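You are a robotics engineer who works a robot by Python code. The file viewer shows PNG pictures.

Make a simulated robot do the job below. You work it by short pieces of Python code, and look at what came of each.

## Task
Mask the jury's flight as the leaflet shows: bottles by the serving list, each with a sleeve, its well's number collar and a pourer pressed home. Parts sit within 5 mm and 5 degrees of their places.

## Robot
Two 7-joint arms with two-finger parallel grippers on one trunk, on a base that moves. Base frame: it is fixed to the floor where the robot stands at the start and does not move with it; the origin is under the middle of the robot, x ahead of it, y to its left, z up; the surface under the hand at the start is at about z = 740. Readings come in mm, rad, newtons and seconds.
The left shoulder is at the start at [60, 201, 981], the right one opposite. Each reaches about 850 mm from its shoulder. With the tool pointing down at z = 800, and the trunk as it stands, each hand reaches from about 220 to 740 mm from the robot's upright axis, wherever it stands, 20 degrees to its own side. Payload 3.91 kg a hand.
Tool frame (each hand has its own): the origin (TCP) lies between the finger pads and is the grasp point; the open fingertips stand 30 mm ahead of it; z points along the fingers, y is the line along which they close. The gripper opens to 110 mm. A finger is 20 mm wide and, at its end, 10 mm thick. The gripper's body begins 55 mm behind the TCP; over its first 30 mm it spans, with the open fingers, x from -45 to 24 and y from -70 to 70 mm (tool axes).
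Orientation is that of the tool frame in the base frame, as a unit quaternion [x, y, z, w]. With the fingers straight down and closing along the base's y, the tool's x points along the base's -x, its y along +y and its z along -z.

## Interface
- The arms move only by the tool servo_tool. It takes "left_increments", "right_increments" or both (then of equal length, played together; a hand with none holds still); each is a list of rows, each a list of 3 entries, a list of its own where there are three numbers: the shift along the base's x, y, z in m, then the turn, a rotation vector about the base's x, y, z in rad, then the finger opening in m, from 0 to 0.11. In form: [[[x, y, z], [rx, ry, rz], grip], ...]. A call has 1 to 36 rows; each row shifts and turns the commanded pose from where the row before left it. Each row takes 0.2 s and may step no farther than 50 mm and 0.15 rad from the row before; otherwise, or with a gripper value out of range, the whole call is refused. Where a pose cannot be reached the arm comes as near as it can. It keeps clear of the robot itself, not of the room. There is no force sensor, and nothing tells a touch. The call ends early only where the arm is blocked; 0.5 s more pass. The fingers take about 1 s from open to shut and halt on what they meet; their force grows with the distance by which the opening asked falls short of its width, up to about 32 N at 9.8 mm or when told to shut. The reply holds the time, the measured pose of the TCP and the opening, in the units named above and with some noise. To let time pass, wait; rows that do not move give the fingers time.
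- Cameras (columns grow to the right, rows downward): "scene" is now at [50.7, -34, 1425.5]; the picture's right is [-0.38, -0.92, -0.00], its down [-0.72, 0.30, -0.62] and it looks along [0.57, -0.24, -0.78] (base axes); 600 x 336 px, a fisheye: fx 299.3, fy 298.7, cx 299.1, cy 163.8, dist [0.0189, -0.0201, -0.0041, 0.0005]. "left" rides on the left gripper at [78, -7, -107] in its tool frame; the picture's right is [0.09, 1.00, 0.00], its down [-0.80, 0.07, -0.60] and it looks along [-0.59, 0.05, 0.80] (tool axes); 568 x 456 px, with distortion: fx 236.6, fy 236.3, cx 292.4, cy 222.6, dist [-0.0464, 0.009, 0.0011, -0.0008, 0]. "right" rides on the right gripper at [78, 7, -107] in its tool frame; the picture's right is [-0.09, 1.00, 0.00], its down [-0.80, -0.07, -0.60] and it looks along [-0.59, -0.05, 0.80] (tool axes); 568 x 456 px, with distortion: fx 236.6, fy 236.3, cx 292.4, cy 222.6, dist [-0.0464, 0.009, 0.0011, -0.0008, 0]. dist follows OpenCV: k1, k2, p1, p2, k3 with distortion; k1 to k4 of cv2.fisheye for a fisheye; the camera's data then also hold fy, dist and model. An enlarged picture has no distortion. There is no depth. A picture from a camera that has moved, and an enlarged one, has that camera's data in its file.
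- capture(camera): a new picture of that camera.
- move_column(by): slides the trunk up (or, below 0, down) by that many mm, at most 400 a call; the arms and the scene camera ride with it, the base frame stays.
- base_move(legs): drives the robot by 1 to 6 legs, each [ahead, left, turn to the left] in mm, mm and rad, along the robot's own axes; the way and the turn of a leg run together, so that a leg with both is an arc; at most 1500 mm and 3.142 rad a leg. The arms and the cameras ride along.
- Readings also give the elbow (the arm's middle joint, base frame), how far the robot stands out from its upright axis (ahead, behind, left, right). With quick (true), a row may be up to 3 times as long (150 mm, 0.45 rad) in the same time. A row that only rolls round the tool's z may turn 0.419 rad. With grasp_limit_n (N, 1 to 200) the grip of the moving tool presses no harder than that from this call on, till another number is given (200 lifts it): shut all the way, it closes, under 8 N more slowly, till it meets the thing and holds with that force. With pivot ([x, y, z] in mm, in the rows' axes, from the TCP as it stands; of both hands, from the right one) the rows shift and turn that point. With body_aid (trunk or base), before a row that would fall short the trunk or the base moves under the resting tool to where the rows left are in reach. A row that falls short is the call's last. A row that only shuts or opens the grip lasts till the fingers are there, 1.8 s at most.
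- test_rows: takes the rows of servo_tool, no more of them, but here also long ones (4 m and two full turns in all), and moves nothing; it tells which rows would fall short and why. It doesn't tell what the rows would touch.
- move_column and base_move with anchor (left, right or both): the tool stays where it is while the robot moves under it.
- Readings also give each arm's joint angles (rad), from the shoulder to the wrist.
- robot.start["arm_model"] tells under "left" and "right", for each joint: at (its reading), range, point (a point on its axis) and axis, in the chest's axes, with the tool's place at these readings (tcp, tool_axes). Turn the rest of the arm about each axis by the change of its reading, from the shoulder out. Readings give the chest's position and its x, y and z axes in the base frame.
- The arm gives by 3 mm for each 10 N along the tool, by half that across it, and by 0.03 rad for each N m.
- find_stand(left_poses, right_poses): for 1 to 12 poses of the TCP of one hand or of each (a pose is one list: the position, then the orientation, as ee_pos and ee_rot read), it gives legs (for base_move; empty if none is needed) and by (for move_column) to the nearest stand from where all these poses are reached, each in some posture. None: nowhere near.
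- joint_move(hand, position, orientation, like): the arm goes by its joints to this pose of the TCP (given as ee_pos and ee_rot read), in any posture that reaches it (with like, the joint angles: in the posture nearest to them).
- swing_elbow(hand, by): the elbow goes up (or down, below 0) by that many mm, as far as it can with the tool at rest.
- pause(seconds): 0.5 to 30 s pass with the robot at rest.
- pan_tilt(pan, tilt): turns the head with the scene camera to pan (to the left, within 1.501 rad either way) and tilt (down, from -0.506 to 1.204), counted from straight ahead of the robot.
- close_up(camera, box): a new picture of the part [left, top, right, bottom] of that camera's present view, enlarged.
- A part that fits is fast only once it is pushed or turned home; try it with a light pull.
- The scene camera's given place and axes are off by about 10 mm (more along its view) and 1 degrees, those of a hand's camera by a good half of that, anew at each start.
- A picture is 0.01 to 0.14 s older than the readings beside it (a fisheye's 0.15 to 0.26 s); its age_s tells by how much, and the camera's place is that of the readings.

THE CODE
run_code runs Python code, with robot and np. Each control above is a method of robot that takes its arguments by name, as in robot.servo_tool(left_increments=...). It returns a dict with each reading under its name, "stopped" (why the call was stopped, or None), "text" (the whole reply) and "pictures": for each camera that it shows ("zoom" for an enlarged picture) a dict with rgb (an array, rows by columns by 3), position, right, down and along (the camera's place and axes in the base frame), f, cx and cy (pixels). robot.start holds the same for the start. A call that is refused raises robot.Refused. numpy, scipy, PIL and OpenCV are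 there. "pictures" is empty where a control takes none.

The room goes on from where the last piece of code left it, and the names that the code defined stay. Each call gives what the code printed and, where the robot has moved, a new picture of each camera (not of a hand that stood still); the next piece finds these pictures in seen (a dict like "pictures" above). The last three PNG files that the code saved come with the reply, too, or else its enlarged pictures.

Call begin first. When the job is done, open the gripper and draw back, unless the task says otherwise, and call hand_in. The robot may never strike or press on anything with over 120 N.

Request:
begin()

```text
The code runs in /workdir/runs/start0.
clock: 0.0
left_ee_pos: [445.7, -11.6, 1032.1]
left_ee_rot: [0.0, 1.0, 0.001, -0.001]
left_width: 110.1
left_joint angles: [-0.686, 0.59, -0.07, 1.347, -0.246, 1.419, 0.688]
left_elbow: [206.0, 186.4, 1285.6]
right_ee_pos: [392.5, -385.7, 1115.4]
right_ee_rot: [-0.001, 1.0, 0.001, 0.0]
right_width: 109.9
right_joint angles: [0.279, 0.08, 0.127, 1.342, -0.358, 1.658, -0.195]
right_elbow: [84.4, -323.6, 1293.2]
trunk travel left (down, up): [-425.0, 165.0]
robot x, y, heading: [-1.9, 2.6, -0.003]
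stands out: [498.0, 287.0, 298.0, 455.0]
chest position: [1.9, -0.5, 981.1]
chest axes: [[1.0, 0.0, -0.0016], [0.0, 1.0, 0.0009], [0.0016, -0.0009, 1.0]]
head pan, tilt: [-0.394, 0.899]
at 0 s; pictures: scene, right, left
```

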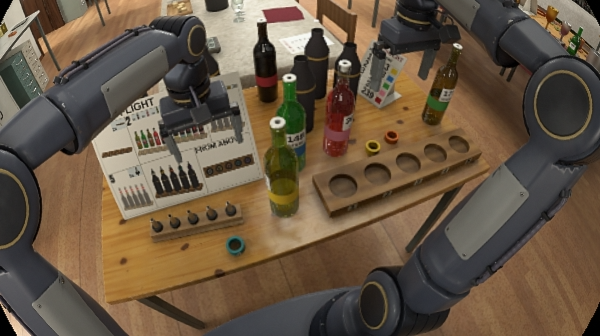

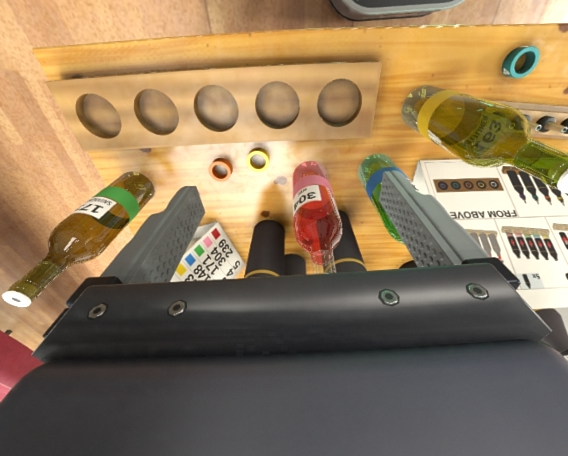

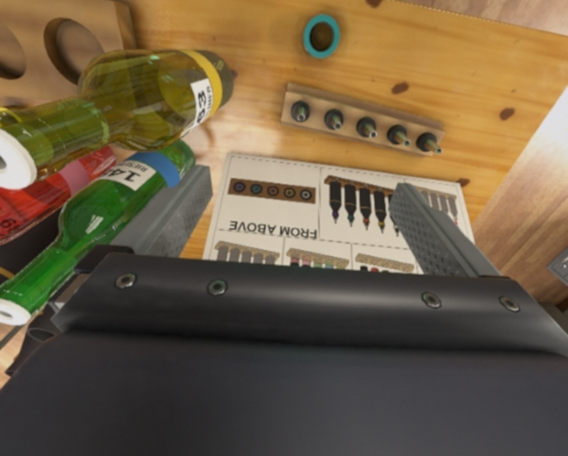

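```python
print(robot.start.keys())
print(robot.start['text'])
print(robot.start['arm_model'])
for k,v in robot.start['pictures'].items():
    print(k,{a:b for a,b in v.items() if a!='rgb'})
r=robot.close_up(camera='scene',box=[85,60,275,230])
r=robot.close_up(camera='scene',box=[330,20,450,130])
r=robot.close_up(camera='scene',box=[230,0,380,220])
```

```text
dict_keys(['stopped', 'text', 'clock', 'left_ee_pos', 'left_ee_rot', 'left_width', 'left_joint angles', 'left_elbow', 'right_ee_pos', 'right_ee_rot', 'right_width', 'right_joint angles', 'right_elbow', 'trunk travel left (down, up)', 'robot x, y, heading', 'stands out', 'chest position', 'chest axes', 'head pan, tilt', 'pictures', 'arm_model'])
clock: 0.0
left_ee_pos: [445.7, -11.6, 1032.1]
left_ee_rot: [0.0, 1.0, 0.001, -0.001]
left_width: 110.1
left_joint angles: [-0.686, 0.59, -0.07, 1.347, -0.246, 1.419, 0.688]
left_elbow: [206.0, 186.4, 1285.6]
right_ee_pos: [392.5, -385.7, 1115.4]
right_ee_rot: [-0.001, 1.0, 0.001, 0.0]
right_width: 109.9
right_joint angles: [0.279, 0.08, 0.127, 1.342, -0.358, 1.658, -0.195]
right_elbow: [84.4, -323.6, 1293.2]
trunk travel left (down, up): [-425.0, 165.0]
robot x, y, heading: [-1.9, 2.6, -0.003]
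stands out: [498.0, 287.0, 298.0, 455.0]
chest position: [1.9, -0.5, 981.1]
chest axes: [[1.0, 0.0, -0.0016], [0.0, 1.0, 0.0009], [0.0016, -0.0009, 1.0]]
head pan, tilt: [-0.394, 0.899]
{'left': {'at': [-0.68626, 0.58957, -0.06999, 1.3467, -0.24644, 1.41965, 0.68731], 'range': [[-2.25147, 2.25147], [-1.46608, 2.05949], [-2.56563, 2.56563], [0.03491, 2.6529], [-2.86234, 2.86234], [-2.00713, 2.00713], [-3.00197, 3.00197]], 'point': [[58.7, 147.0, -151.0], [58.5, 202.3, 0.1], [101.9, 197.7, 91.6], [203.4, 187.1, 305.1], [279.7, 124.4, 290.3], [441.9, -8.7, 258.9], [442.0, -8.8, 188.9]], 'axis': [[-0.0015, 0.3437, 0.9391], [0.634, 0.7265, -0.2649], [-0.4287, 0.0451, -0.9023], [0.5875, 0.7726, -0.2405], [-0.7644, 0.6274, 0.1482], [0.6345, 0.7729, 0.0007], [-0.0022, 0.0009, 1.0]], 'slides': [False, False, False, False, False, False, False], 'tcp': [442.3, -8.9, 53.9], 'tool_axes': [[-1.0, 0.0, -0.0022], [0.0, 1.0, -0.0009], [0.0022, -0.0009, -1.0]]}, 'right': {'at': [0.27925, 0.07994, 0.12811, 1.34181, -0.35709, 1.65876, -0.19495], 'range': [[-2.25147, 2.25147], [-1.46608, 2.05949], [-2.56563, 2.56563], [0.03491, 2.6529], [-2.86234, 2.86234], [-2.00713, 2.00713], [-3.00197, 3.00197]], 'point': [[58.7, -145.5, -150.7], [58.5, -200.5, 0.5], [66.1, -237.2, 94.7], [83.9, -322.8, 314.6], [181.4, -342.0, 323.6], [388.7, -382.9, 342.7], [388.9, -382.9, 272.7]], 'axis': [[0.0015, 0.3421, -0.9397], [0.2751, 0.9033, 0.3292], [0.0752, -0.3616, 0.9293], [0.1504, 0.9254, 0.3479], [0.9771, -0.1928, 0.0902], [0.1936, 0.9811, -0.0002], [0.0022, -0.0007, -1.0]], 'slides': [False, False, False, False, False, False, False], 'tcp': [389.2, -383.0, 137.7], 'tool_axes': [[-1.0, -0.0001, -0.0022], [-0.0001, 1.0, -0.0007], [0.0022, -0.0007, -1.0]]}}
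scene {'position': array([  50.7,  -34. , 1425.5]), 'right': array([-3.849e-01, -9.229e-01, -2.000e-04]), 'down': array([-0.7235,  0.3019, -0.6208]), 'along': array([ 0.573 , -0.2388, -0.784 ]), 'f': 299.3, 'cx': 299.1, 'cy': 163.8, 'fy': 298.7, 'dist': array([ 0.0189, -0.0201, -0.0041,  0.0005]), 'model': 'fisheye', 'age_s': 0.241}
right {'position': array([ 314.2, -377.7, 1223.1]), 'right': array([8.770e-02, 9.961e-01, 5.000e-04]), 'down': array([ 0.8023, -0.0709,  0.5927]), 'along': array([ 0.5904, -0.0516, -0.8055]), 'f': 236.6, 'cx': 292.4, 'cy': 222.6, 'fy': 236.3, 'dist': array([-0.0464,  0.009 ,  0.0011, -0.0008,  0.    ]), 'model': 'radial', 'age_s': 0.04}
left {'position': array([ 369.1,  -18.5, 1139.7]), 'right': array([-0.0884,  0.9961,  0.001 ]), 'down': array([0.8008, 0.0705, 0.5946]), 'along': array([ 0.5923,  0.0534, -0.804 ]), 'f': 236.6, 'cx': 292.4, 'cy': 222.6, 'fy': 236.3, 'dist': array([-0.0464,  0.009 ,  0.0011, -0.0008,  0.    ]), 'model': 'radial', 'age_s': 0.023}
at 0 s; pictures: 002_zoom.png, 003_zoom.png, 004_zoom.png
```

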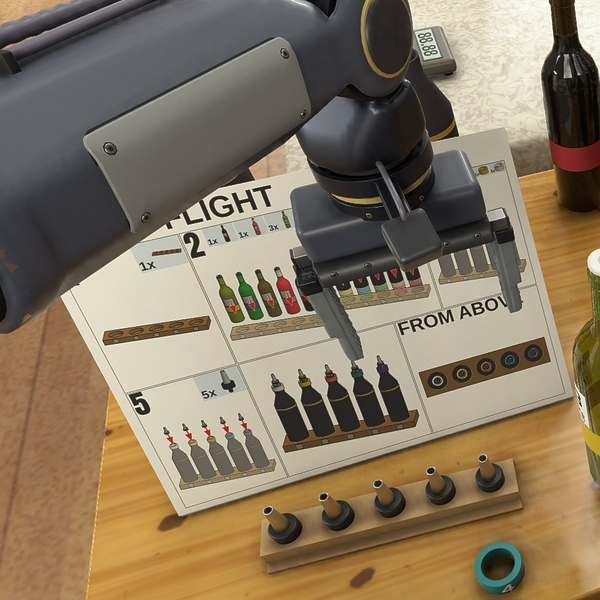

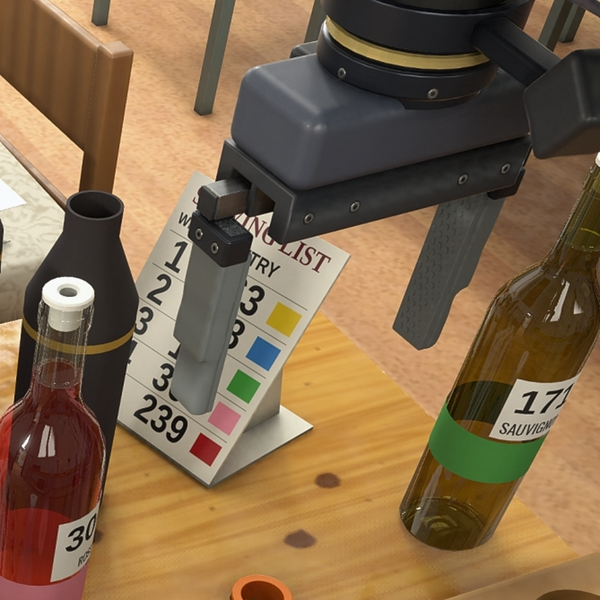

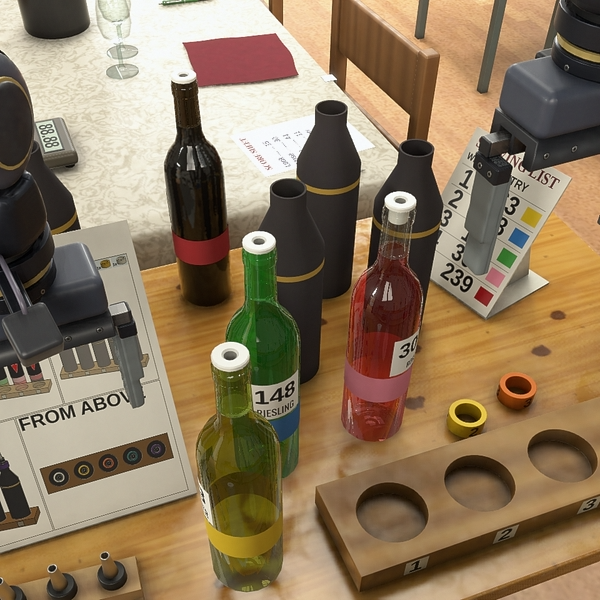

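```python
import numpy as np, cv2, time
from scipy.spatial.transform import Rotation as R
from PIL import Image, ImageDraw
np.set_printoptions(precision=3,suppress=True,linewidth=160)
S={'last':robot.start}
G={'left':0.11,'right':0.11}
def upd(r):
    if 'left_ee_pos' in r: S['last']=r
    return r
def pose(h):
    r=S['last']; return np.array(r[h+'_ee_pos'],float), R.from_quat(r[h+'_ee_rot'])
def rows_to(p0,R0,p1,R1,g,step=40,rstep=0.12):
    d=np.array(p1,float)-p0; rv=(R1*R0.inv()).as_rotvec()
    n=int(max(1,np.ceil(np.linalg.norm(d)/step),np.ceil(np.linalg.norm(rv)/rstep)))
    return [[(d/n/1000).tolist(),(rv/n).tolist(),float(g)] for _ in range(n)]
def st(r=None):
    r=r or S['last']
    for h in ('left','right'):
        Rm=R.from_quat(r[h+'_ee_rot']).as_matrix()
        print(h,r[h+'_ee_pos'],'z',Rm[:,2],'y',Rm[:,1],'w',r[h+'_width'],'q',r[h+'_joint angles'],'el',r[h+'_elbow'])
    print('base',r['robot x, y, heading'],'chest',r['chest position'],'t',r['clock'],'stopped',r['stopped'])
r=upd(robot.servo_tool(left_increments=[[[0,0,0.04],[0,0,0],0.11]]*4+[[[-0.005,0.04,0],[0,0,0],0.11]]*10,
   right_increments=[[[0,0,0.03],[0,0,0],0.11]]*4+[[[-0.01,-0.02,0],[0,0,0],0.11]]*10))
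print(r['text']); print(r['pictures'].keys())
```

```text
clock: 2.1
left_ee_pos: [446.1, -9.3, 1192.7]
left_ee_rot: [0.0, 1.0, 0.001, -0.001]
left_width: 110.1
left_joint angles: [-0.749, 0.656, -0.059, 0.747, -0.25, 1.958, 0.63]
left_elbow: [210.9, 161.1, 1280.6]
right_ee_pos: [390.9, -383.4, 1221.8]
right_ee_rot: [-0.001, 1.0, 0.001, 0.0]
right_width: 109.9
right_joint angles: [0.045, 0.166, -0.009, 0.911, -0.386, 2.014, -0.23]
right_elbow: [116.6, -318.7, 1294.2]
right hand out of reach, approached as far as the arm can: row 4 (row 4: joint 6 at its end (1 is at the shoulder); short by 15.0 mm and 0.0 rad)
left joints allow a turn about the tool's z of: [3.665, -2.618]
right joints allow a turn about the tool's z of: [3.316, -2.793]
trunk travel left (down, up): [-425.0, 165.0]
robot x, y, heading: [-1.9, 2.6, -0.003]
stands out: [499.0, 287.0, 298.0, 454.0]
chest position: [1.9, -0.5, 981.1]
chest axes: [[1.0, 0.0, -0.0016], [0.0, 1.0, 0.0009], [0.0016, -0.0009, 1.0]]
head pan, tilt: [-0.394, 0.899]
dict_keys([])
at 2 s; pictures: scene, right, left
```

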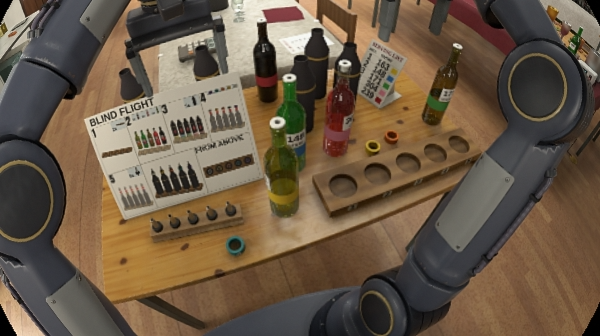

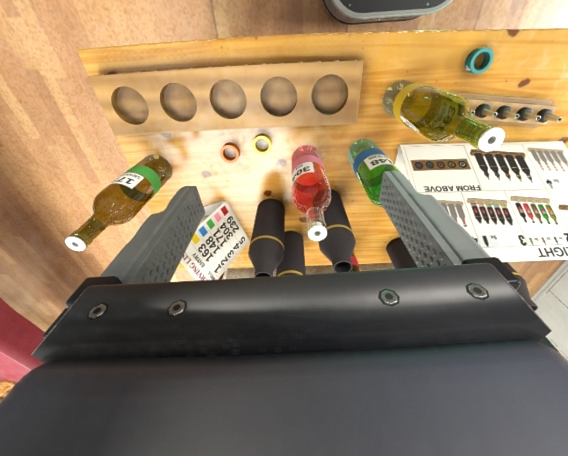

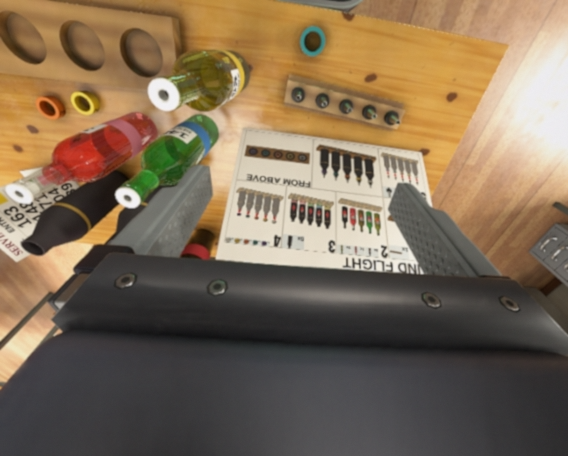

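```python
r=robot.close_up(camera='scene',box=[80,90,180,190])
r=robot.close_up(camera='scene',box=[160,65,265,170])
r=robot.close_up(camera='scene',box=[345,35,420,110])
```

```text
at 2 s; pictures: 007_zoom.png, 008_zoom.png, 009_zoom.png
```

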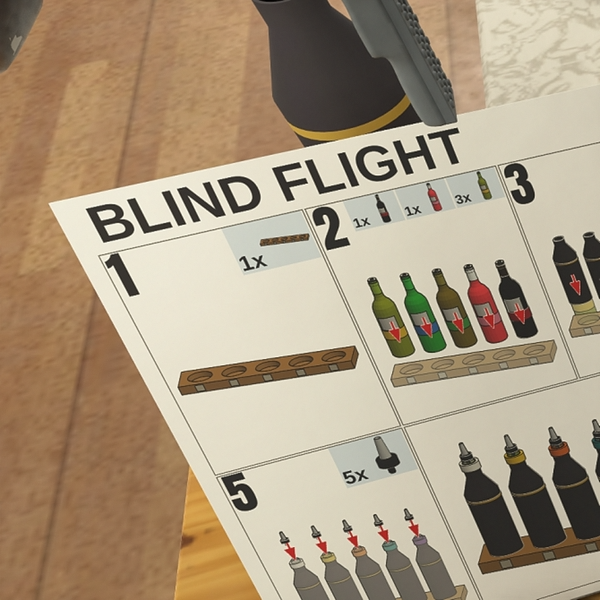

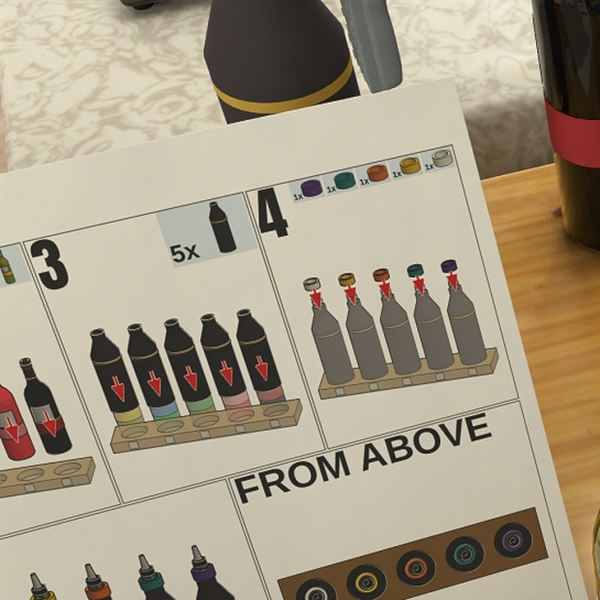

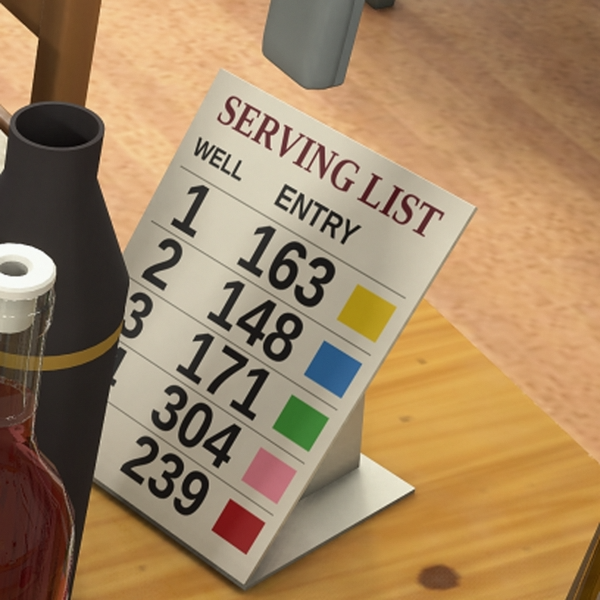

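```python
r=robot.close_up(camera='scene',box=[100,145,210,255])
r=robot.close_up(camera='scene',box=[180,125,265,210])
r=robot.close_up(camera='scene',box=[305,110,490,230])
```

```text
at 2 s; pictures: 010_zoom.png, 011_zoom.png, 012_zoom.png
```

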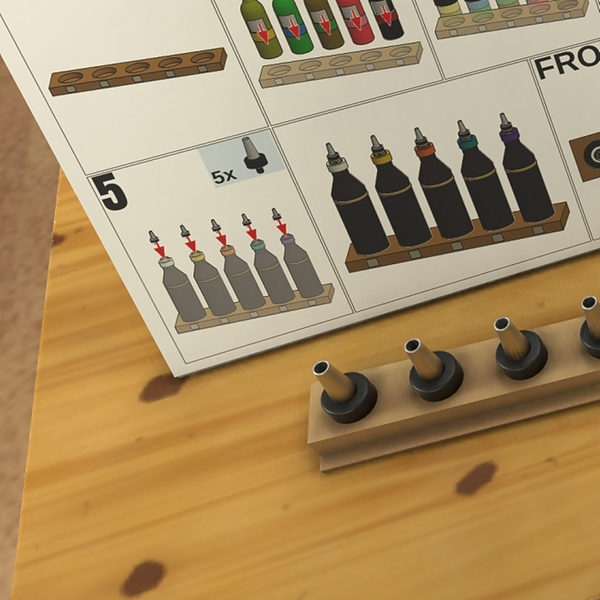

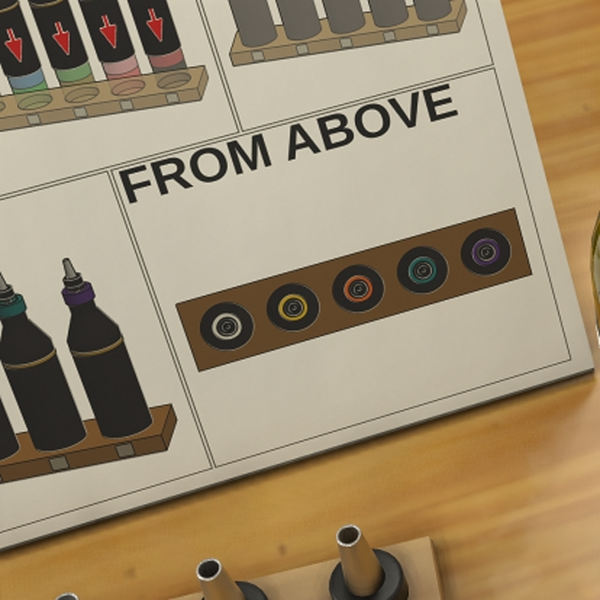

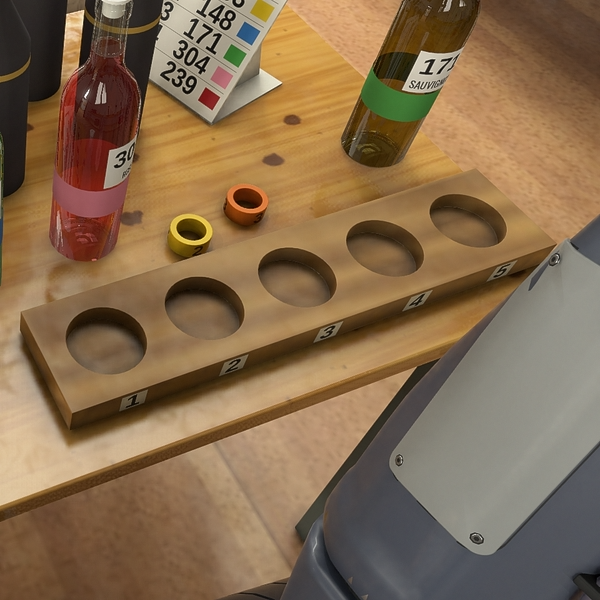

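```python
def camR(p): 
    M=np.stack([p['right'],p['down'],p['along']],1).astype(float)
    U,_,Vt=np.linalg.svd(M); return U@Vt
def Kof(p): return np.array([[p['f'],0,p['cx']],[0,p.get('fy',p['f']),p['cy']],[0,0,1.]])
def ray(p,uv):
    uv=np.array(uv,float).reshape(-1,1,2); K=Kof(p)
    m=p.get('model')
    if m=='fisheye': n=cv2.fisheye.undistortPoints(uv,K,np.array(p['dist'],float))
    elif m=='radial': n=cv2.undistortPointsIter(uv,K,np.array(p['dist'],float),None,None,(3,50,1e-9))
    else: n=cv2.undistortPoints(uv,K,None)
    n=n.reshape(-1,2); d=np.c_[n,np.ones(len(n))]@camR(p).T
    d/=np.linalg.norm(d,axis=1,keepdims=True)
    return d[0] if len(d)==1 else d
def onz(p,uv,z):
    d=np.atleast_2d(ray(p,uv)); o=np.array(p['position'],float)
    X=o+d*((z-o[2])/d[:,2])[:,None]
    return X[0] if len(X)==1 else X
def proj(p,X):
    X=np.atleast_2d(np.array(X,float)); c=(X-np.array(p['position']))@camR(p); K=Kof(p); m=p.get('model')
    if m=='fisheye': uv,_=cv2.fisheye.projectPoints(c.reshape(-1,1,3),np.zeros(3),np.zeros(3),K,np.array(p['dist'],float))
    else: uv,_=cv2.projectPoints(c.reshape(-1,1,3),np.zeros(3),np.zeros(3),K,np.array(p['dist'],float) if m=='radial' else None)
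    uv=uv.reshape(-1,2); return uv[0] if len(uv)==1 else uv
def tri(obs):
    A=np.zeros((3,3)); b=np.zeros(3)
    for p,uv in obs:
        d=ray(p,uv); M=np.eye(3)-np.outer(d,d); A+=M; b+=M@np.array(p['position'])
    X=np.linalg.solve(A,b)
    res=[np.linalg.norm((np.eye(3)-np.outer(ray(p,uv),ray(p,uv)))@(X-p['position'])) for p,uv in obs]
    return X,np.array(res)
def cap(c): 
    r=robot.capture(camera=c); return list(r['pictures'].values())[0]
def zoom(c,box):
    r=robot.close_up(camera=c,box=[int(round(b)) for b in box]); return r['pictures']['zoom']
_n=[0]
def save(img,name=None):
    _n[0]+=1; Image.fromarray(np.asarray(img).astype(np.uint8)).save(name or f'im{_n[0]:04d}.png')
P0={k:seen[k] for k in seen}
print(P0.keys())
sc=cap('scene'); rc=cap('right'); lc=cap('left')
for nm,o in {'yel':[(sc,(278,123)),(rc,(491,138)),(lc,(164,94))],'blue':[(sc,(289,77)),(lc,(128,197))],'pink':[(sc,(344,64)),(rc,(318,232)),(lc,(18,191))],'green':[(sc,(458,46)),(rc,(75,243))],
 'teal':[(sc,(235,243)),(rc,(480,59)),(lc,(313,40))],'ycol':[(sc,(373,145)),(rc,(263,142)),(lc,(84,102))],'ocol':[(sc,(391,135)),(rc,(230,153)),(lc,(49,106))],
 'w1':[(sc,(343,185)),(rc,(329,94)),(lc,(141,52))],'w5':[(sc,(458,144)),(rc,(130,104))]}.items():
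    print(nm,*tri(o))
r=upd(robot.pan_tilt(pan=0.1,tilt=0.7))
```

```text
dict_keys(['scene', 'right', 'left'])
yel [ 414.947 -143.416 1051.227] [8.491 3.461 8.182]
blue [ 526.91  -205.645 1063.415] [7.782 7.782]
pink [ 540.901 -353.176 1050.435] [9.546 4.08  7.818]
green [ 500.023 -685.83  1089.599] [7.218 7.218]
teal [351.902   5.073 777.239] [11.115  9.246 14.466]
ycol [ 487.659 -452.051  777.16 ] [15.273 10.082 13.661]
ocol [ 504.69  -534.354  773.265] [14.777  9.467 14.443]
w1 [ 393.782 -299.978  788.939] [12.271  7.81  12.793]
w5 [ 370.174 -690.92   828.466] [8.989 8.989]
at 3 s; pictures: scene
```

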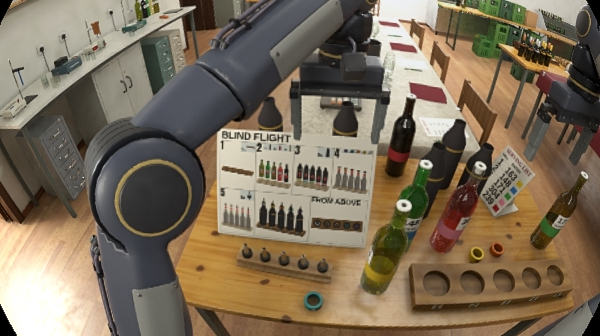

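```python
r=upd(robot.move_column(by=160)); st()
p,Rl=pose('left')
rows=rows_to(p,Rl,[560,120,1290],Rl,0.11)
print(robot.test_rows(left_increments=rows)['text'])
r=upd(robot.servo_tool(left_increments=rows)); st()
r=upd(robot.pan_tilt(pan=-0.25,tilt=0.85))
```

```text
left [445.8, -10.4, 1352.5] z [-0.004  0.002 -1.   ] y [0.    1.    0.002] w 110.1 q [-0.749, 0.658, -0.056, 0.745, -0.251, 1.96, 0.632] el [210.9, 160.2, 1440.6]
right [391.9, -383.5, 1380.1] z [-0.     0.002 -1.   ] y [-0.002  1.     0.002] w 109.9 q [-0.003, 0.168, -0.072, 0.909, -0.374, 2.012, -0.237] el [115.6, -316.1, 1453.1]
base [-1.9, 2.6, -0.003] chest [1.3, -1.4, 1140.1] t 5.9 stopped None
every row is in reach
left [562.9, 120.1, 1288.3] z [-0.002  0.002 -1.   ] y [0.    1.    0.002] w 110.1 q [-0.408, 0.749, -0.099, 0.639, -0.276, 1.862, 0.267] el [270.7, 198.6, 1406.0]
right [391.7, -383.2, 1381.1] z [-0.     0.002 -1.   ] y [-0.002  1.     0.002] w 109.9 q [-0.003, 0.166, -0.073, 0.911, -0.374, 2.012, -0.237] el [117.6, -317.2, 1453.0]
base [-1.9, 2.6, -0.003] chest [1.5, -1.0, 1140.1] t 8.0 stopped None
at 9 s; pictures: scene, right, left
```

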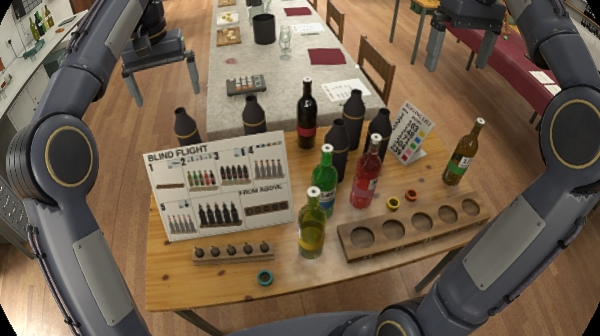

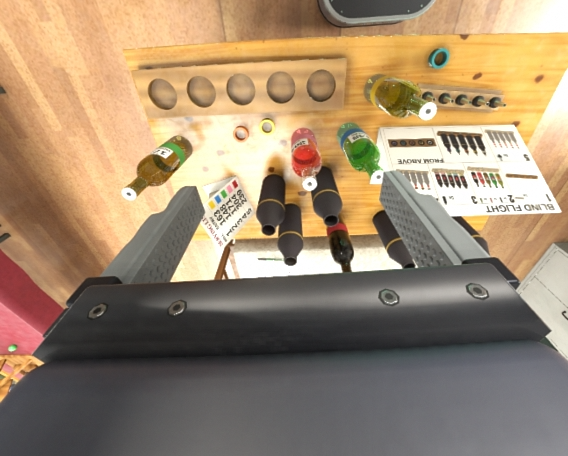

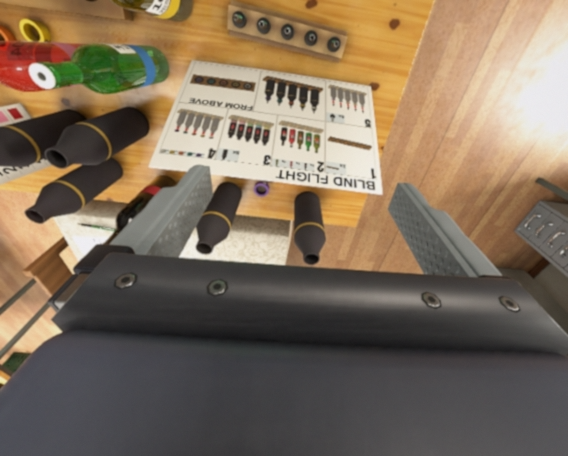

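```python
V=[]  # stored views
def snap(cams=('scene','left','right')):
    out={}
    for c in cams:
        p=cap(c); p['cam']=c; p['state']={k:v for k,v in S['last'].items() if k not in('pictures','text')}; out[c]=p; V.append(p); p['id']=len(V)-1
    return out
A1=snap()
RD=R.from_quat([0,1,0,0])
def Rz(a): return R.from_rotvec([0,0,np.radians(a)])
def Ry(a): return R.from_rotvec([0,np.radians(a),0])
def Rx(a): return R.from_rotvec([np.radians(a),0,0])
p,Rl=pose('left')
for tgt,Rt in [([700,120,1200],Rz(-120)*RD),([700,120,1200],Rz(120)*RD),([720,100,1200],RD),([750,100,1150],RD)]:
    rows=rows_to(p,Rl,tgt,Rt,0.11)
    print(tgt,robot.test_rows(left_increments=rows)['text'])
```

```text
[700, 120, 1200] left hand would fall short: row 10, 11, 12, 13, 14, 15, 16, 17, 18 (row 10: joint 6 at its end (1 is at the shoulder); short by 10.0 mm and 0.122 rad; no clear posture reaches the last pose from here; it does with the base 100.0 mm ahead and 0.0 to the left; it does with the tool turned by [0.14, -0.506, 0.0] rad about the base axes; with body_aid the robot looks for a place from which the rows are in reach)
[700, 120, 1200] left hand would fall short: row 10, 11, 12, 13, 14, 15, 16, 17, 18 (row 10: joint 6 at its end (1 is at the shoulder); short by 9.0 mm and 0.105 rad; no clear posture reaches the last pose from here; it does with the base 100.0 mm ahead and 0.0 to the left; it does with the tool turned by [-0.14, -0.506, 0.0] rad about the base axes; with body_aid the robot looks for a place from which the rows are in reach)
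[720, 100, 1200] left hand would fall short: row 2, 3, 4, 5 (row 2: joint 6 at its end (1 is at the shoulder); short by 4.0 mm and 0.0 rad; no clear posture reaches the last pose from here; it does with the base 200.0 mm ahead and 0.0 to the left; with body_aid the robot looks for a place from which the rows are in reach)
[750, 100, 1150] left hand would fall short: row 3, 4, 5, 6 (row 3: joint 4, 6 at its end (1 is at the shoulder); short by 19.0 mm and 0.017 rad; no clear posture reaches the last pose from here; it does with the base 200.0 mm ahead and 0.0 to the left; with body_aid the robot looks for a place from which the rows are in reach)
at 9 s; pictures: scene
```

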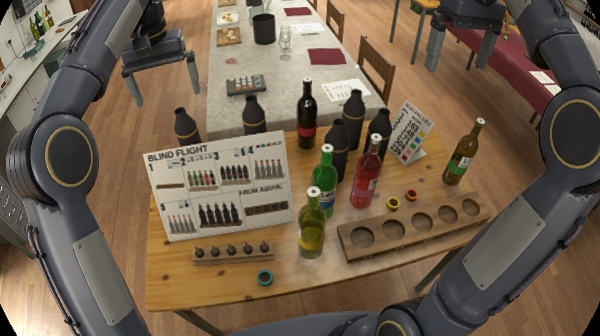

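```python
from scipy.optimize import least_squares
AM=robot.start['arm_model']
def fk_chest(h,q,full=False):
    m=AM[h]; Rm=np.eye(3); t=np.zeros(3); pts=[];axs=[]
    for i in range(7):
        a=np.array(m['axis'][i]); a=a/np.linalg.norm(a); pt=np.array(m['point'][i])
        pts.append(Rm@pt+t); axs.append(Rm@a)
        Ri=cv2.Rodrigues(a*(q[i]-m['at'][i]))[0]
        t=Rm@(pt-Ri@pt)+t; Rm=Rm@Ri
    P=Rm@np.array(m['tcp'])+t; Rt=Rm@np.array(m['tool_axes']).T
    return (P,Rt,np.array(pts),np.array(axs)) if full else (P,Rt)
def chest(r=None):
    r=r or S['last']; return np.array(r['chest position'],float),np.array(r['chest axes'],float).T
def fk(h,q,ch=None):
    c,Rc=ch or chest(); P,Rt,pts,axs=fk_chest(h,q,True)
    return Rc@P+c,Rc@Rt,pts@Rc.T+c,axs@Rc.T
def ik(h,P,Rt,q0=None,ch=None,margin=0.05,it=100):
    ch=ch or chest(); q=np.array(q0 if q0 is not None else S['last'][h+'_joint angles'],float)
    rg=np.array(AM[h]['range']); lo,hi=rg[:,0]+margin,rg[:,1]-margin; q=np.clip(q,lo,hi)
    Rt=Rt.as_matrix() if isinstance(Rt,R) else Rt
    for _ in range(it):
        p,Rm,pts,axs=fk(h,q,ch)
        e=np.r_[(np.array(P)-p)/300,cv2.Rodrigues(Rt@Rm.T)[0].ravel()]
        if np.linalg.norm(e)<2e-4: break
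        J=np.vstack([np.cross(axs,p-pts).T/300,axs.T])
        free=np.ones(7,bool)
        for _2 in range(3):
            Jf=J*free; dq=Jf.T@np.linalg.solve(Jf@Jf.T+1e-3*np.eye(6),e)
            bad=((q<=lo+1e-9)&(dq<0))|((q>=hi-1e-9)&(dq>0))
            if not bad.any(): break
            free&=~bad
        dq*=min(1,0.3/(np.abs(dq).max()+1e-12)); q=np.clip(q+dq,lo,hi)
    return q,np.linalg.norm(e[:3])*300,np.linalg.norm(e[3:]),pts[3]
for h in('left','right'):
    print(fk(h,S['last'][h+'_joint angles'])[0],S['last'][h+'_ee_pos'])
for tgt,Rt in [([740,100,1180],Ry(-30)*Rz(-120)*RD),([740,100,1180],Ry(-30)*Rz(120)*RD),([740,100,1180],Ry(-30)*Rz(-150)*RD),([740,100,1180],Ry(-30)*Rz(150)*RD)]:
    print(ik('left',tgt,Rt))
A=A1
print('leaflet TL',*tri([(A['scene'],(141,152)),(A['right'],(560,212)),(A['left'],(382,194))]))
print('leaflet TR',*tri([(A['scene'],(284,131)),(A['left'],(149,166))]))
print('leaflet BL',*tri([(A['scene'],(168,242)),(A['right'],(513,125)),(A['left'],(371,85))]))
print('leaflet BR',*tri([(A['scene'],(294,222)),(A['right'],(378,128)),(A['left'],(191,60))]))
print('sl a',*tri([(A['scene'],(180,111)),(A['left'],(311,258))]))
print('sl b',*tri([(A['scene'],(250,99)),(A['left'],(204,248))]))
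print('purple',onz(A['left'],(262,188),760))
for uv in [(145,310),(492,222),(150,145),(440,120)]: print(onz(A['scene'],uv,740))
print(onz(A['left'],(356,226),740))
```

```text
[ 559.799  121.844 1288.28 ] [562.9, 119.9, 1288.3]
[ 390.055 -382.552 1382.156] [391.7, -383.2, 1381.1]
(array([-0.246,  1.033,  0.146,  0.554, -0.624,  1.171, -1.761]), np.float64(0.0015922414476082312), np.float64(0.0), array([ 341.633,  194.267, 1326.977]))
(array([-0.406,  1.055, -0.454,  0.553, -0.043,  1.121,  2.271]), np.float64(0.0021355355552200987), np.float64(0.0), array([ 330.196,  149.627, 1336.61 ]))
(array([-0.232,  1.035,  0.199,  0.554, -0.674,  1.179, -2.272]), np.float64(0.02588585908523544), np.float64(4.217226593616443e-05), array([ 342.97 ,  197.823, 1325.045]))
(array([-0.427,  1.065, -0.54 ,  0.554,  0.043,  1.121,  2.77 ]), np.float64(0.028358099313845152), np.float64(4.87033825334621e-05), array([ 329.159,  142.749, 1336.105]))
leaflet TL [ 693.796  291.339 1011.05 ] [10.896  8.511 11.836]
leaflet TR [ 671.007 -128.936 1012.338] [8.853 8.853]
leaflet BL [539.724 296.796 751.315] [ 7.859  8.581 14.538]
leaflet BR [ 523.977 -124.742  748.115] [ 9.988  6.393 11.275]
sl a [ 863.92   181.541 1012.476] [8.2 8.2]
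sl b [ 865.967  -57.815 1003.247] [5.976 5.976]
purple [828.538  52.308 760.   ]
[328.27  385.478 740.   ]
[ 327.123 -827.157  740.   ]
[1047.398  399.806  740.   ]
[ 885.528 -924.263  740.   ]
[959.923 378.72  740.   ]
at 9 s; pictures: none, as the robot has not moved
```

```python
def go(h,p1,R1=None,g=None,step=40,rstep=0.12,test=True,hold=0,**kw):
    p0,R0=pose(h); R1=R1 if R1 is not None else R0
    if g is not None: G[h]=g
    rows=rows_to(p0,R0,p1,R1,G[h],step,rstep)+[[[0,0,0],[0,0,0],G[h]]]*hold
    if test:
        t=robot.test_rows(**{h+'_increments':rows[:36]})['text']
        if 'every row is in reach' not in t: print('NOT MOVED:',t); return None
    for i in range(0,len(rows),36):
        r=upd(robot.servo_tool(**{h+'_increments':rows[i:i+36]},**kw))
        if r['stopped'] or 'out of reach' in r['text'] or 'blocked' in r['text']: print('!!',r['text']); break
    return r
go('left',[770,80,1190],Ry(-32)*Rz(-120)*RD); st()
A2=snap(('left',))
```

```text
left [767.2, 82.3, 1190.8] z [ 0.524  0.001 -0.852] y [ 0.736 -0.504  0.452] w 110.1 q [-0.302, 1.251, 0.086, 0.103, -0.552, 1.339, -1.885] el [365.9, 148.6, 1273.4]
right [391.6, -383.5, 1381.2] z [-0.     0.002 -1.   ] y [-0.002  1.     0.002] w 109.9 q [-0.003, 0.164, -0.072, 0.911, -0.374, 2.012, -0.237] el [117.2, -318.8, 1454.5]
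base [-1.9, 2.6, -0.003] chest [2.7, -2.0, 1140.5] t 13.4 stopped None
at 13 s; pictures: scene, left
```

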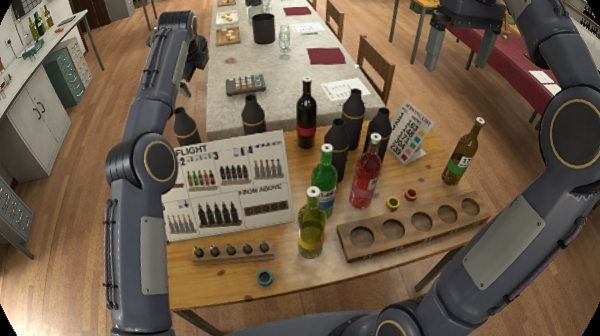

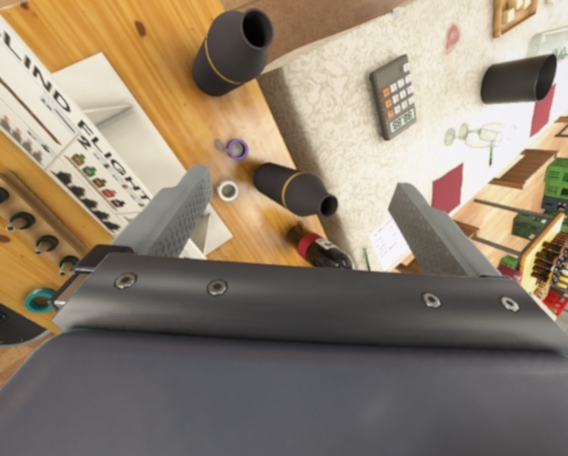

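```python
t0=time.time()
for i in range(4):
    r=robot.capture(camera='left'); p=r['pictures']['left']; print(p['position'],p['along'],p['right'],r.get('left_ee_pos'),r.get('left_ee_rot'),r.get('clock'))
print(time.time()-t0, r.keys())
for i in range(2):
    t0=time.time();r=robot.close_up(camera='left',box=[150,90,330,270]); p=r['pictures']['zoom']; print({k:v for k,v in p.items() if k!='rgb'},p['rgb'].shape,time.time()-t0)
print(r['text'])
r=robot.close_up(camera='left',box=[100,0,460,220]); p=r['pictures']['zoom']; print({k:v for k,v in p.items() if k!='rgb'},p['rgb'].shape)
```

```text
[ 739.9  153.8 1300.1] [ 0.207 -0.535 -0.819] [ 0.771 -0.426  0.473] None None None
[ 739.9  153.8 1300.1] [ 0.207 -0.535 -0.819] [ 0.771 -0.426  0.473] None None None
[ 739.9  153.8 1300.1] [ 0.207 -0.535 -0.819] [ 0.771 -0.426  0.473] None None None
[ 739.9  153.8 1300.1] [ 0.207 -0.535 -0.819] [ 0.771 -0.426  0.473] None None None
5.169315338134766 dict_keys(['stopped', 'text', 'taken', 'pictures'])
{'position': array([ 739.9,  153.8, 1300.1]), 'right': array([ 0.771, -0.426,  0.473]), 'down': array([-0.602, -0.729,  0.325]), 'along': array([ 0.207, -0.535, -0.819]), 'f': 579.3, 'cx': 416.3, 'cy': 335.3, 'age_s': 0.049} (453, 568, 3) 1.1982965469360352
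{'position': array([ 739.9,  153.8, 1300.1]), 'right': array([ 0.771, -0.426,  0.473]), 'down': array([-0.602, -0.729,  0.325]), 'along': array([ 0.207, -0.535, -0.819]), 'f': 579.3, 'cx': 416.3, 'cy': 335.3, 'age_s': 0.049} (453, 568, 3) 1.2403333187103271
2.45 times; it has an f, cx and cy of its own
{'position': array([ 739.9,  153.8, 1300.1]), 'right': array([ 0.771, -0.426,  0.473]), 'down': array([-0.602, -0.729,  0.325]), 'along': array([ 0.207, -0.535, -0.819]), 'f': 353.2, 'cx': 303.0, 'cy': 374.0, 'age_s': 0.049} (453, 568, 3)
at 13 s; pictures: 039_zoom.png, 040_zoom.png, 041_zoom.png
```

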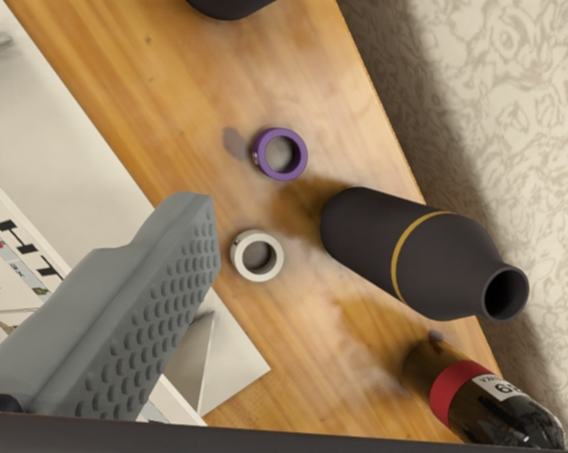

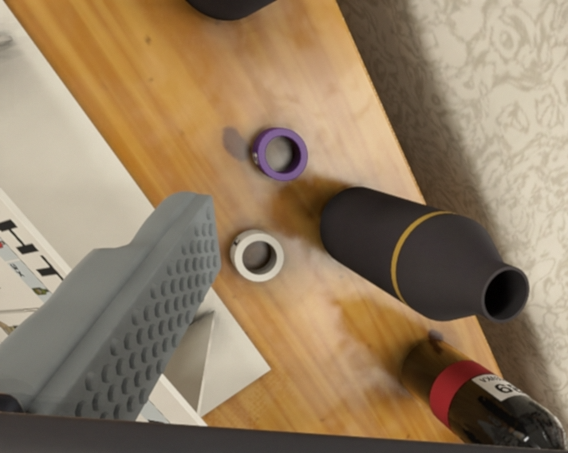

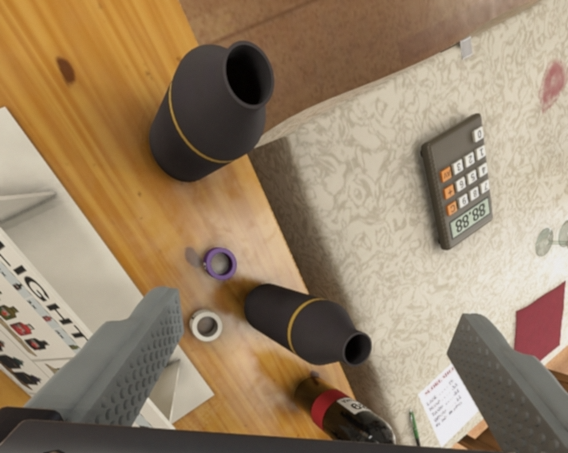

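```python
def hires(c,box=(60,0,520,270),nx=3,ny=2,F=None):
    x0,y0,x1,y1=box; w=(x1-x0)/nx; h=(y1-y0)/ny; tiles=[]
    for j in range(ny):
        for i in range(nx):
            m=6
            tiles.append(zoom(c,[max(0,x0+i*w-m),max(0,y0+j*h-m),min(567,x0+(i+1)*w+m),min(455,y0+(j+1)*h+m)]))
    F=F or float(np.mean([t['f'] for t in tiles]))
    ex=np.array([[(0-t['cx'])/t['f'],(0-t['cy'])/t['f'],(t['rgb'].shape[1]-1-t['cx'])/t['f'],(t['rgb'].shape[0]-1-t['cy'])/t['f']] for t in tiles])
    cx=-ex[:,0].min()*F; cy=-ex[:,1].min()*F; W=int(ex[:,2].max()*F+cx); H=int(ex[:,3].max()*F+cy)
    acc=np.zeros((H,W,3),np.float32); ws=np.zeros((H,W),np.float32)
    for t in tiles:
        s=F/t['f']; M=np.array([[s,0,cx-s*t['cx']],[0,s,cy-s*t['cy']]])
        hh,ww=t['rgb'].shape[:2]
        wt=np.minimum.outer(np.minimum(np.arange(hh),hh-1-np.arange(hh)),np.minimum(np.arange(ww),ww-1-np.arange(ww))).astype(np.float32).clip(0,40)
        wi=cv2.warpAffine(wt,M,(W,H)); acc+=cv2.warpAffine(t['rgb'].astype(np.float32),M,(W,H),flags=cv2.INTER_CUBIC)*wi[...,None]; ws+=wi
    p={k:tiles[0][k] for k in('position','right','down','along')}
    p.update(rgb=(acc/np.maximum(ws,1e-6)[...,None]).clip(0,255).astype(np.uint8),f=F,cx=cx,cy=cy,cam=c,valid=ws>0)
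    p['state']={k:v for k,v in S['last'].items() if k not in('pictures','text')}
    V.append(p); p['id']=len(V)-1
    return p
def settle(t=0.5): return upd(robot.pause(seconds=t))
def camrel(p,h):
    s=p['state']; Rt=R.from_quat(s[h+'_ee_rot']).as_matrix()
    return Rt.T@(p['position']-np.array(s[h+'_ee_pos'])), Rt.T@camR(p)
CL=[]
settle(); CL.append(hires('left')); print(camrel(CL[-1],'left'))
for tgt,Rt in [([600,60,1180],Ry(-15)*Rz(-70)*RD),([480,100,1150],Rz(-40)*RD),([420,40,1160],RD)]:
    if go('left',tgt,Rt) is None: continue
    settle(); CL.append(hires('left')); print(camrel(CL[-1],'left'))
st()
save(CL[-1]['rgb']); print(CL[-1]['rgb'].shape,CL[-1]['f'])
```

```text
(array([  79.104,   -6.921, -107.191]), array([[ 0.09 , -0.801, -0.592],
       [ 0.996,  0.072,  0.054],
       [-0.   , -0.594,  0.804]]))
(array([  78.525,   -6.778, -107.364]), array([[ 0.089, -0.801, -0.591],
       [ 0.996,  0.072,  0.052],
       [ 0.   , -0.594,  0.805]]))
(array([  77.618,   -5.651, -106.85 ]), array([[ 0.088, -0.801, -0.592],
       [ 0.996,  0.071,  0.052],
       [ 0.001, -0.595,  0.804]]))
(array([  77.725,   -8.012, -105.974]), array([[ 0.089, -0.8  , -0.593],
       [ 0.996,  0.072,  0.053],
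       [ 0.   , -0.595,  0.804]]))
left [418.1, 40.3, 1161.4] z [-0.004 -0.002 -1.   ] y [-0.     1.    -0.002] w 110.1 q [-0.73, 0.464, -0.22, 1.606, -0.209, 1.267, 0.606] el [172.5, 211.3, 1459.4]
right [391.7, -383.3, 1381.1] z [-0.     0.002 -1.   ] y [-0.002  1.     0.002] w 109.9 q [-0.003, 0.168, -0.073, 0.909, -0.374, 2.014, -0.237] el [113.9, -313.7, 1452.2]
base [-1.9, 2.6, -0.003] chest [1.8, -1.1, 1141.0] t 20.5 stopped None
(868, 1531, 3) 700.7666666666665
at 20 s; pictures: scene, left, im0001.png
```

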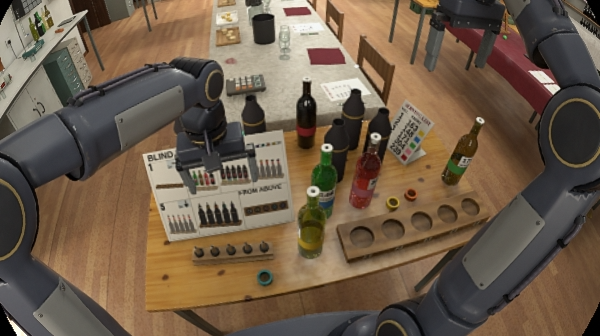

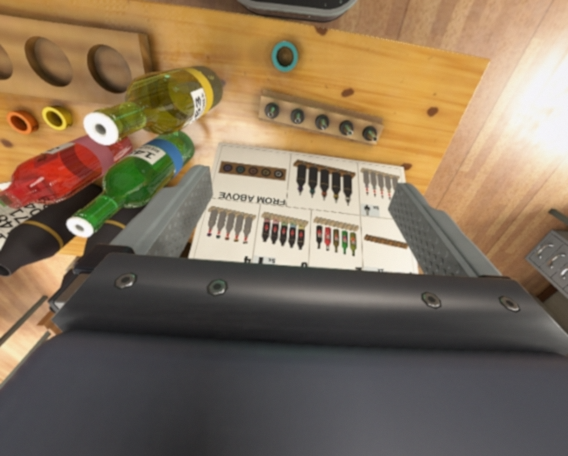

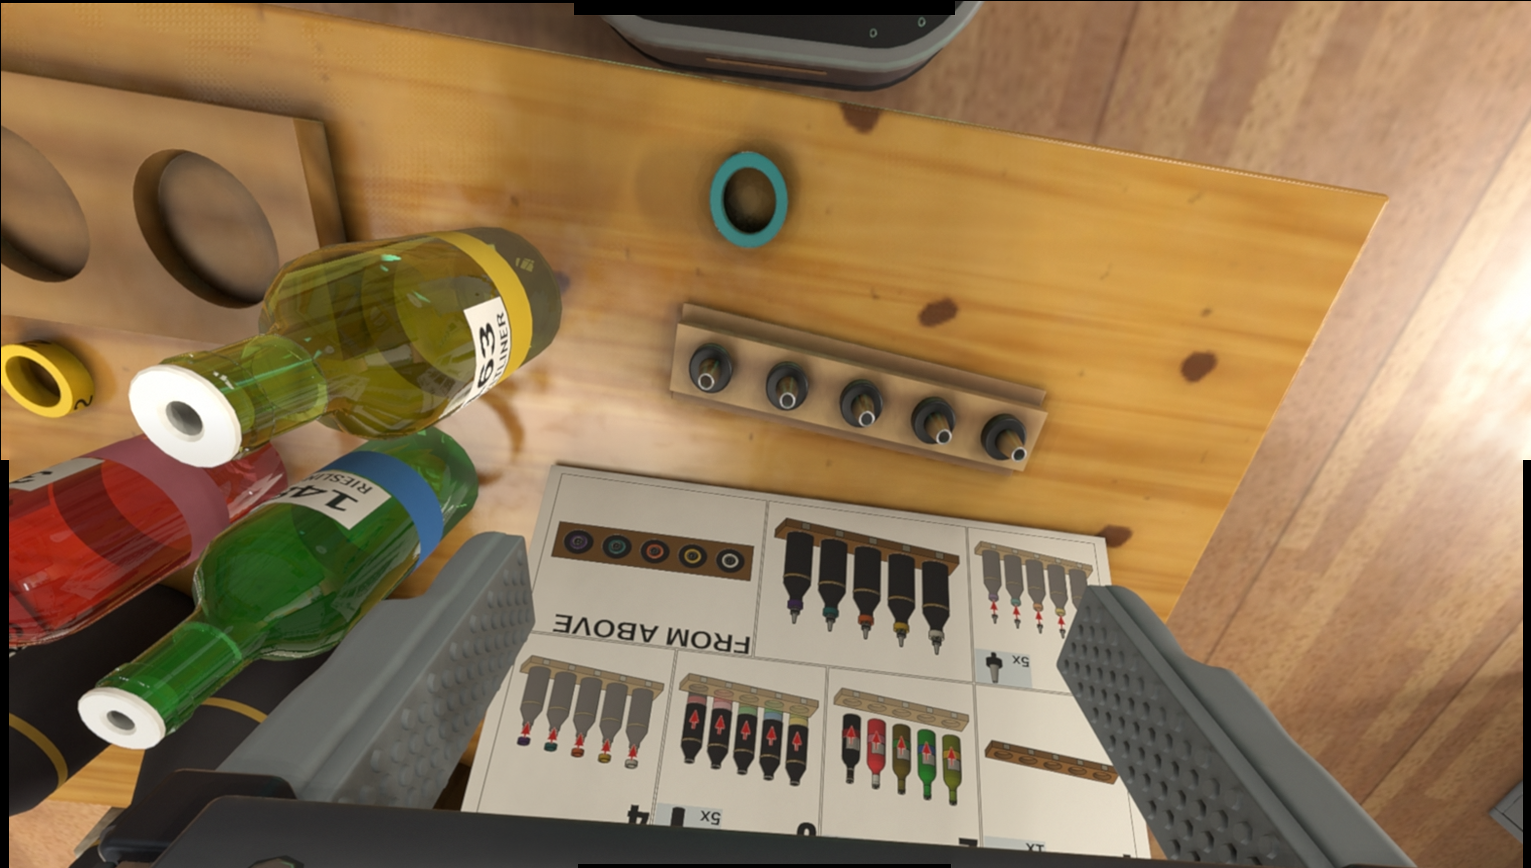

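```python
for tgt,Rt in [([430,120,1060],Ry(-10)*RD),([420,200,1050],Rz(-45)*RD),([470,180,1130],Rz(-85)*RD),([450,120,1200],Rx(10)*Ry(-10)*RD),([450,-20,1180],Rz(45)*RD),([500,-20,1160],Rz(85)*RD),([430,60,1150],Ry(15)*Rz(20)*RD),([400,130,1130],Rx(-20)*Ry(-15)*RD)]:
    if go('left',tgt,Rt) is None: continue
    settle(); CL.append(hires('left')); print(camrel(CL[-1],'left')[0])
st()
ims=[cv2.resize(p['rgb'],(510,290)) for p in CL]
while len(ims)%3: ims.append(ims[0]*0)
save(np.vstack([np.hstack(ims[i:i+3]) for i in range(0,len(ims),3)]))
```

```text
[  76.354   -4.797 -107.716]
[  78.315   -7.202 -106.695]
[  76.854   -7.963 -106.893]
[  78.098   -6.839 -108.293]
[  75.485   -6.064 -106.404]
[  76.316   -5.841 -105.589]
[  77.921   -7.595 -105.889]
[  78.153   -5.351 -108.074]
left [402.2, 128.9, 1130.3] z [ 0.261 -0.33  -0.907] y [ 0.002  0.94  -0.342] w 110.1 q [-0.297, 0.096, -0.084, 2.058, -0.073, 0.728, 0.26] el [89.8, 308.2, 1458.8]
right [393.3, -382.1, 1381.4] z [-0.     0.002 -1.   ] y [-0.002  1.     0.002] w 109.9 q [-0.003, 0.169, -0.073, 0.908, -0.374, 2.014, -0.239] el [118.1, -316.0, 1455.2]
base [-1.9, 2.6, -0.003] chest [2.3, -0.5, 1139.9] t 39.9 stopped None
at 40 s; pictures: scene, left, im0002.png
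```

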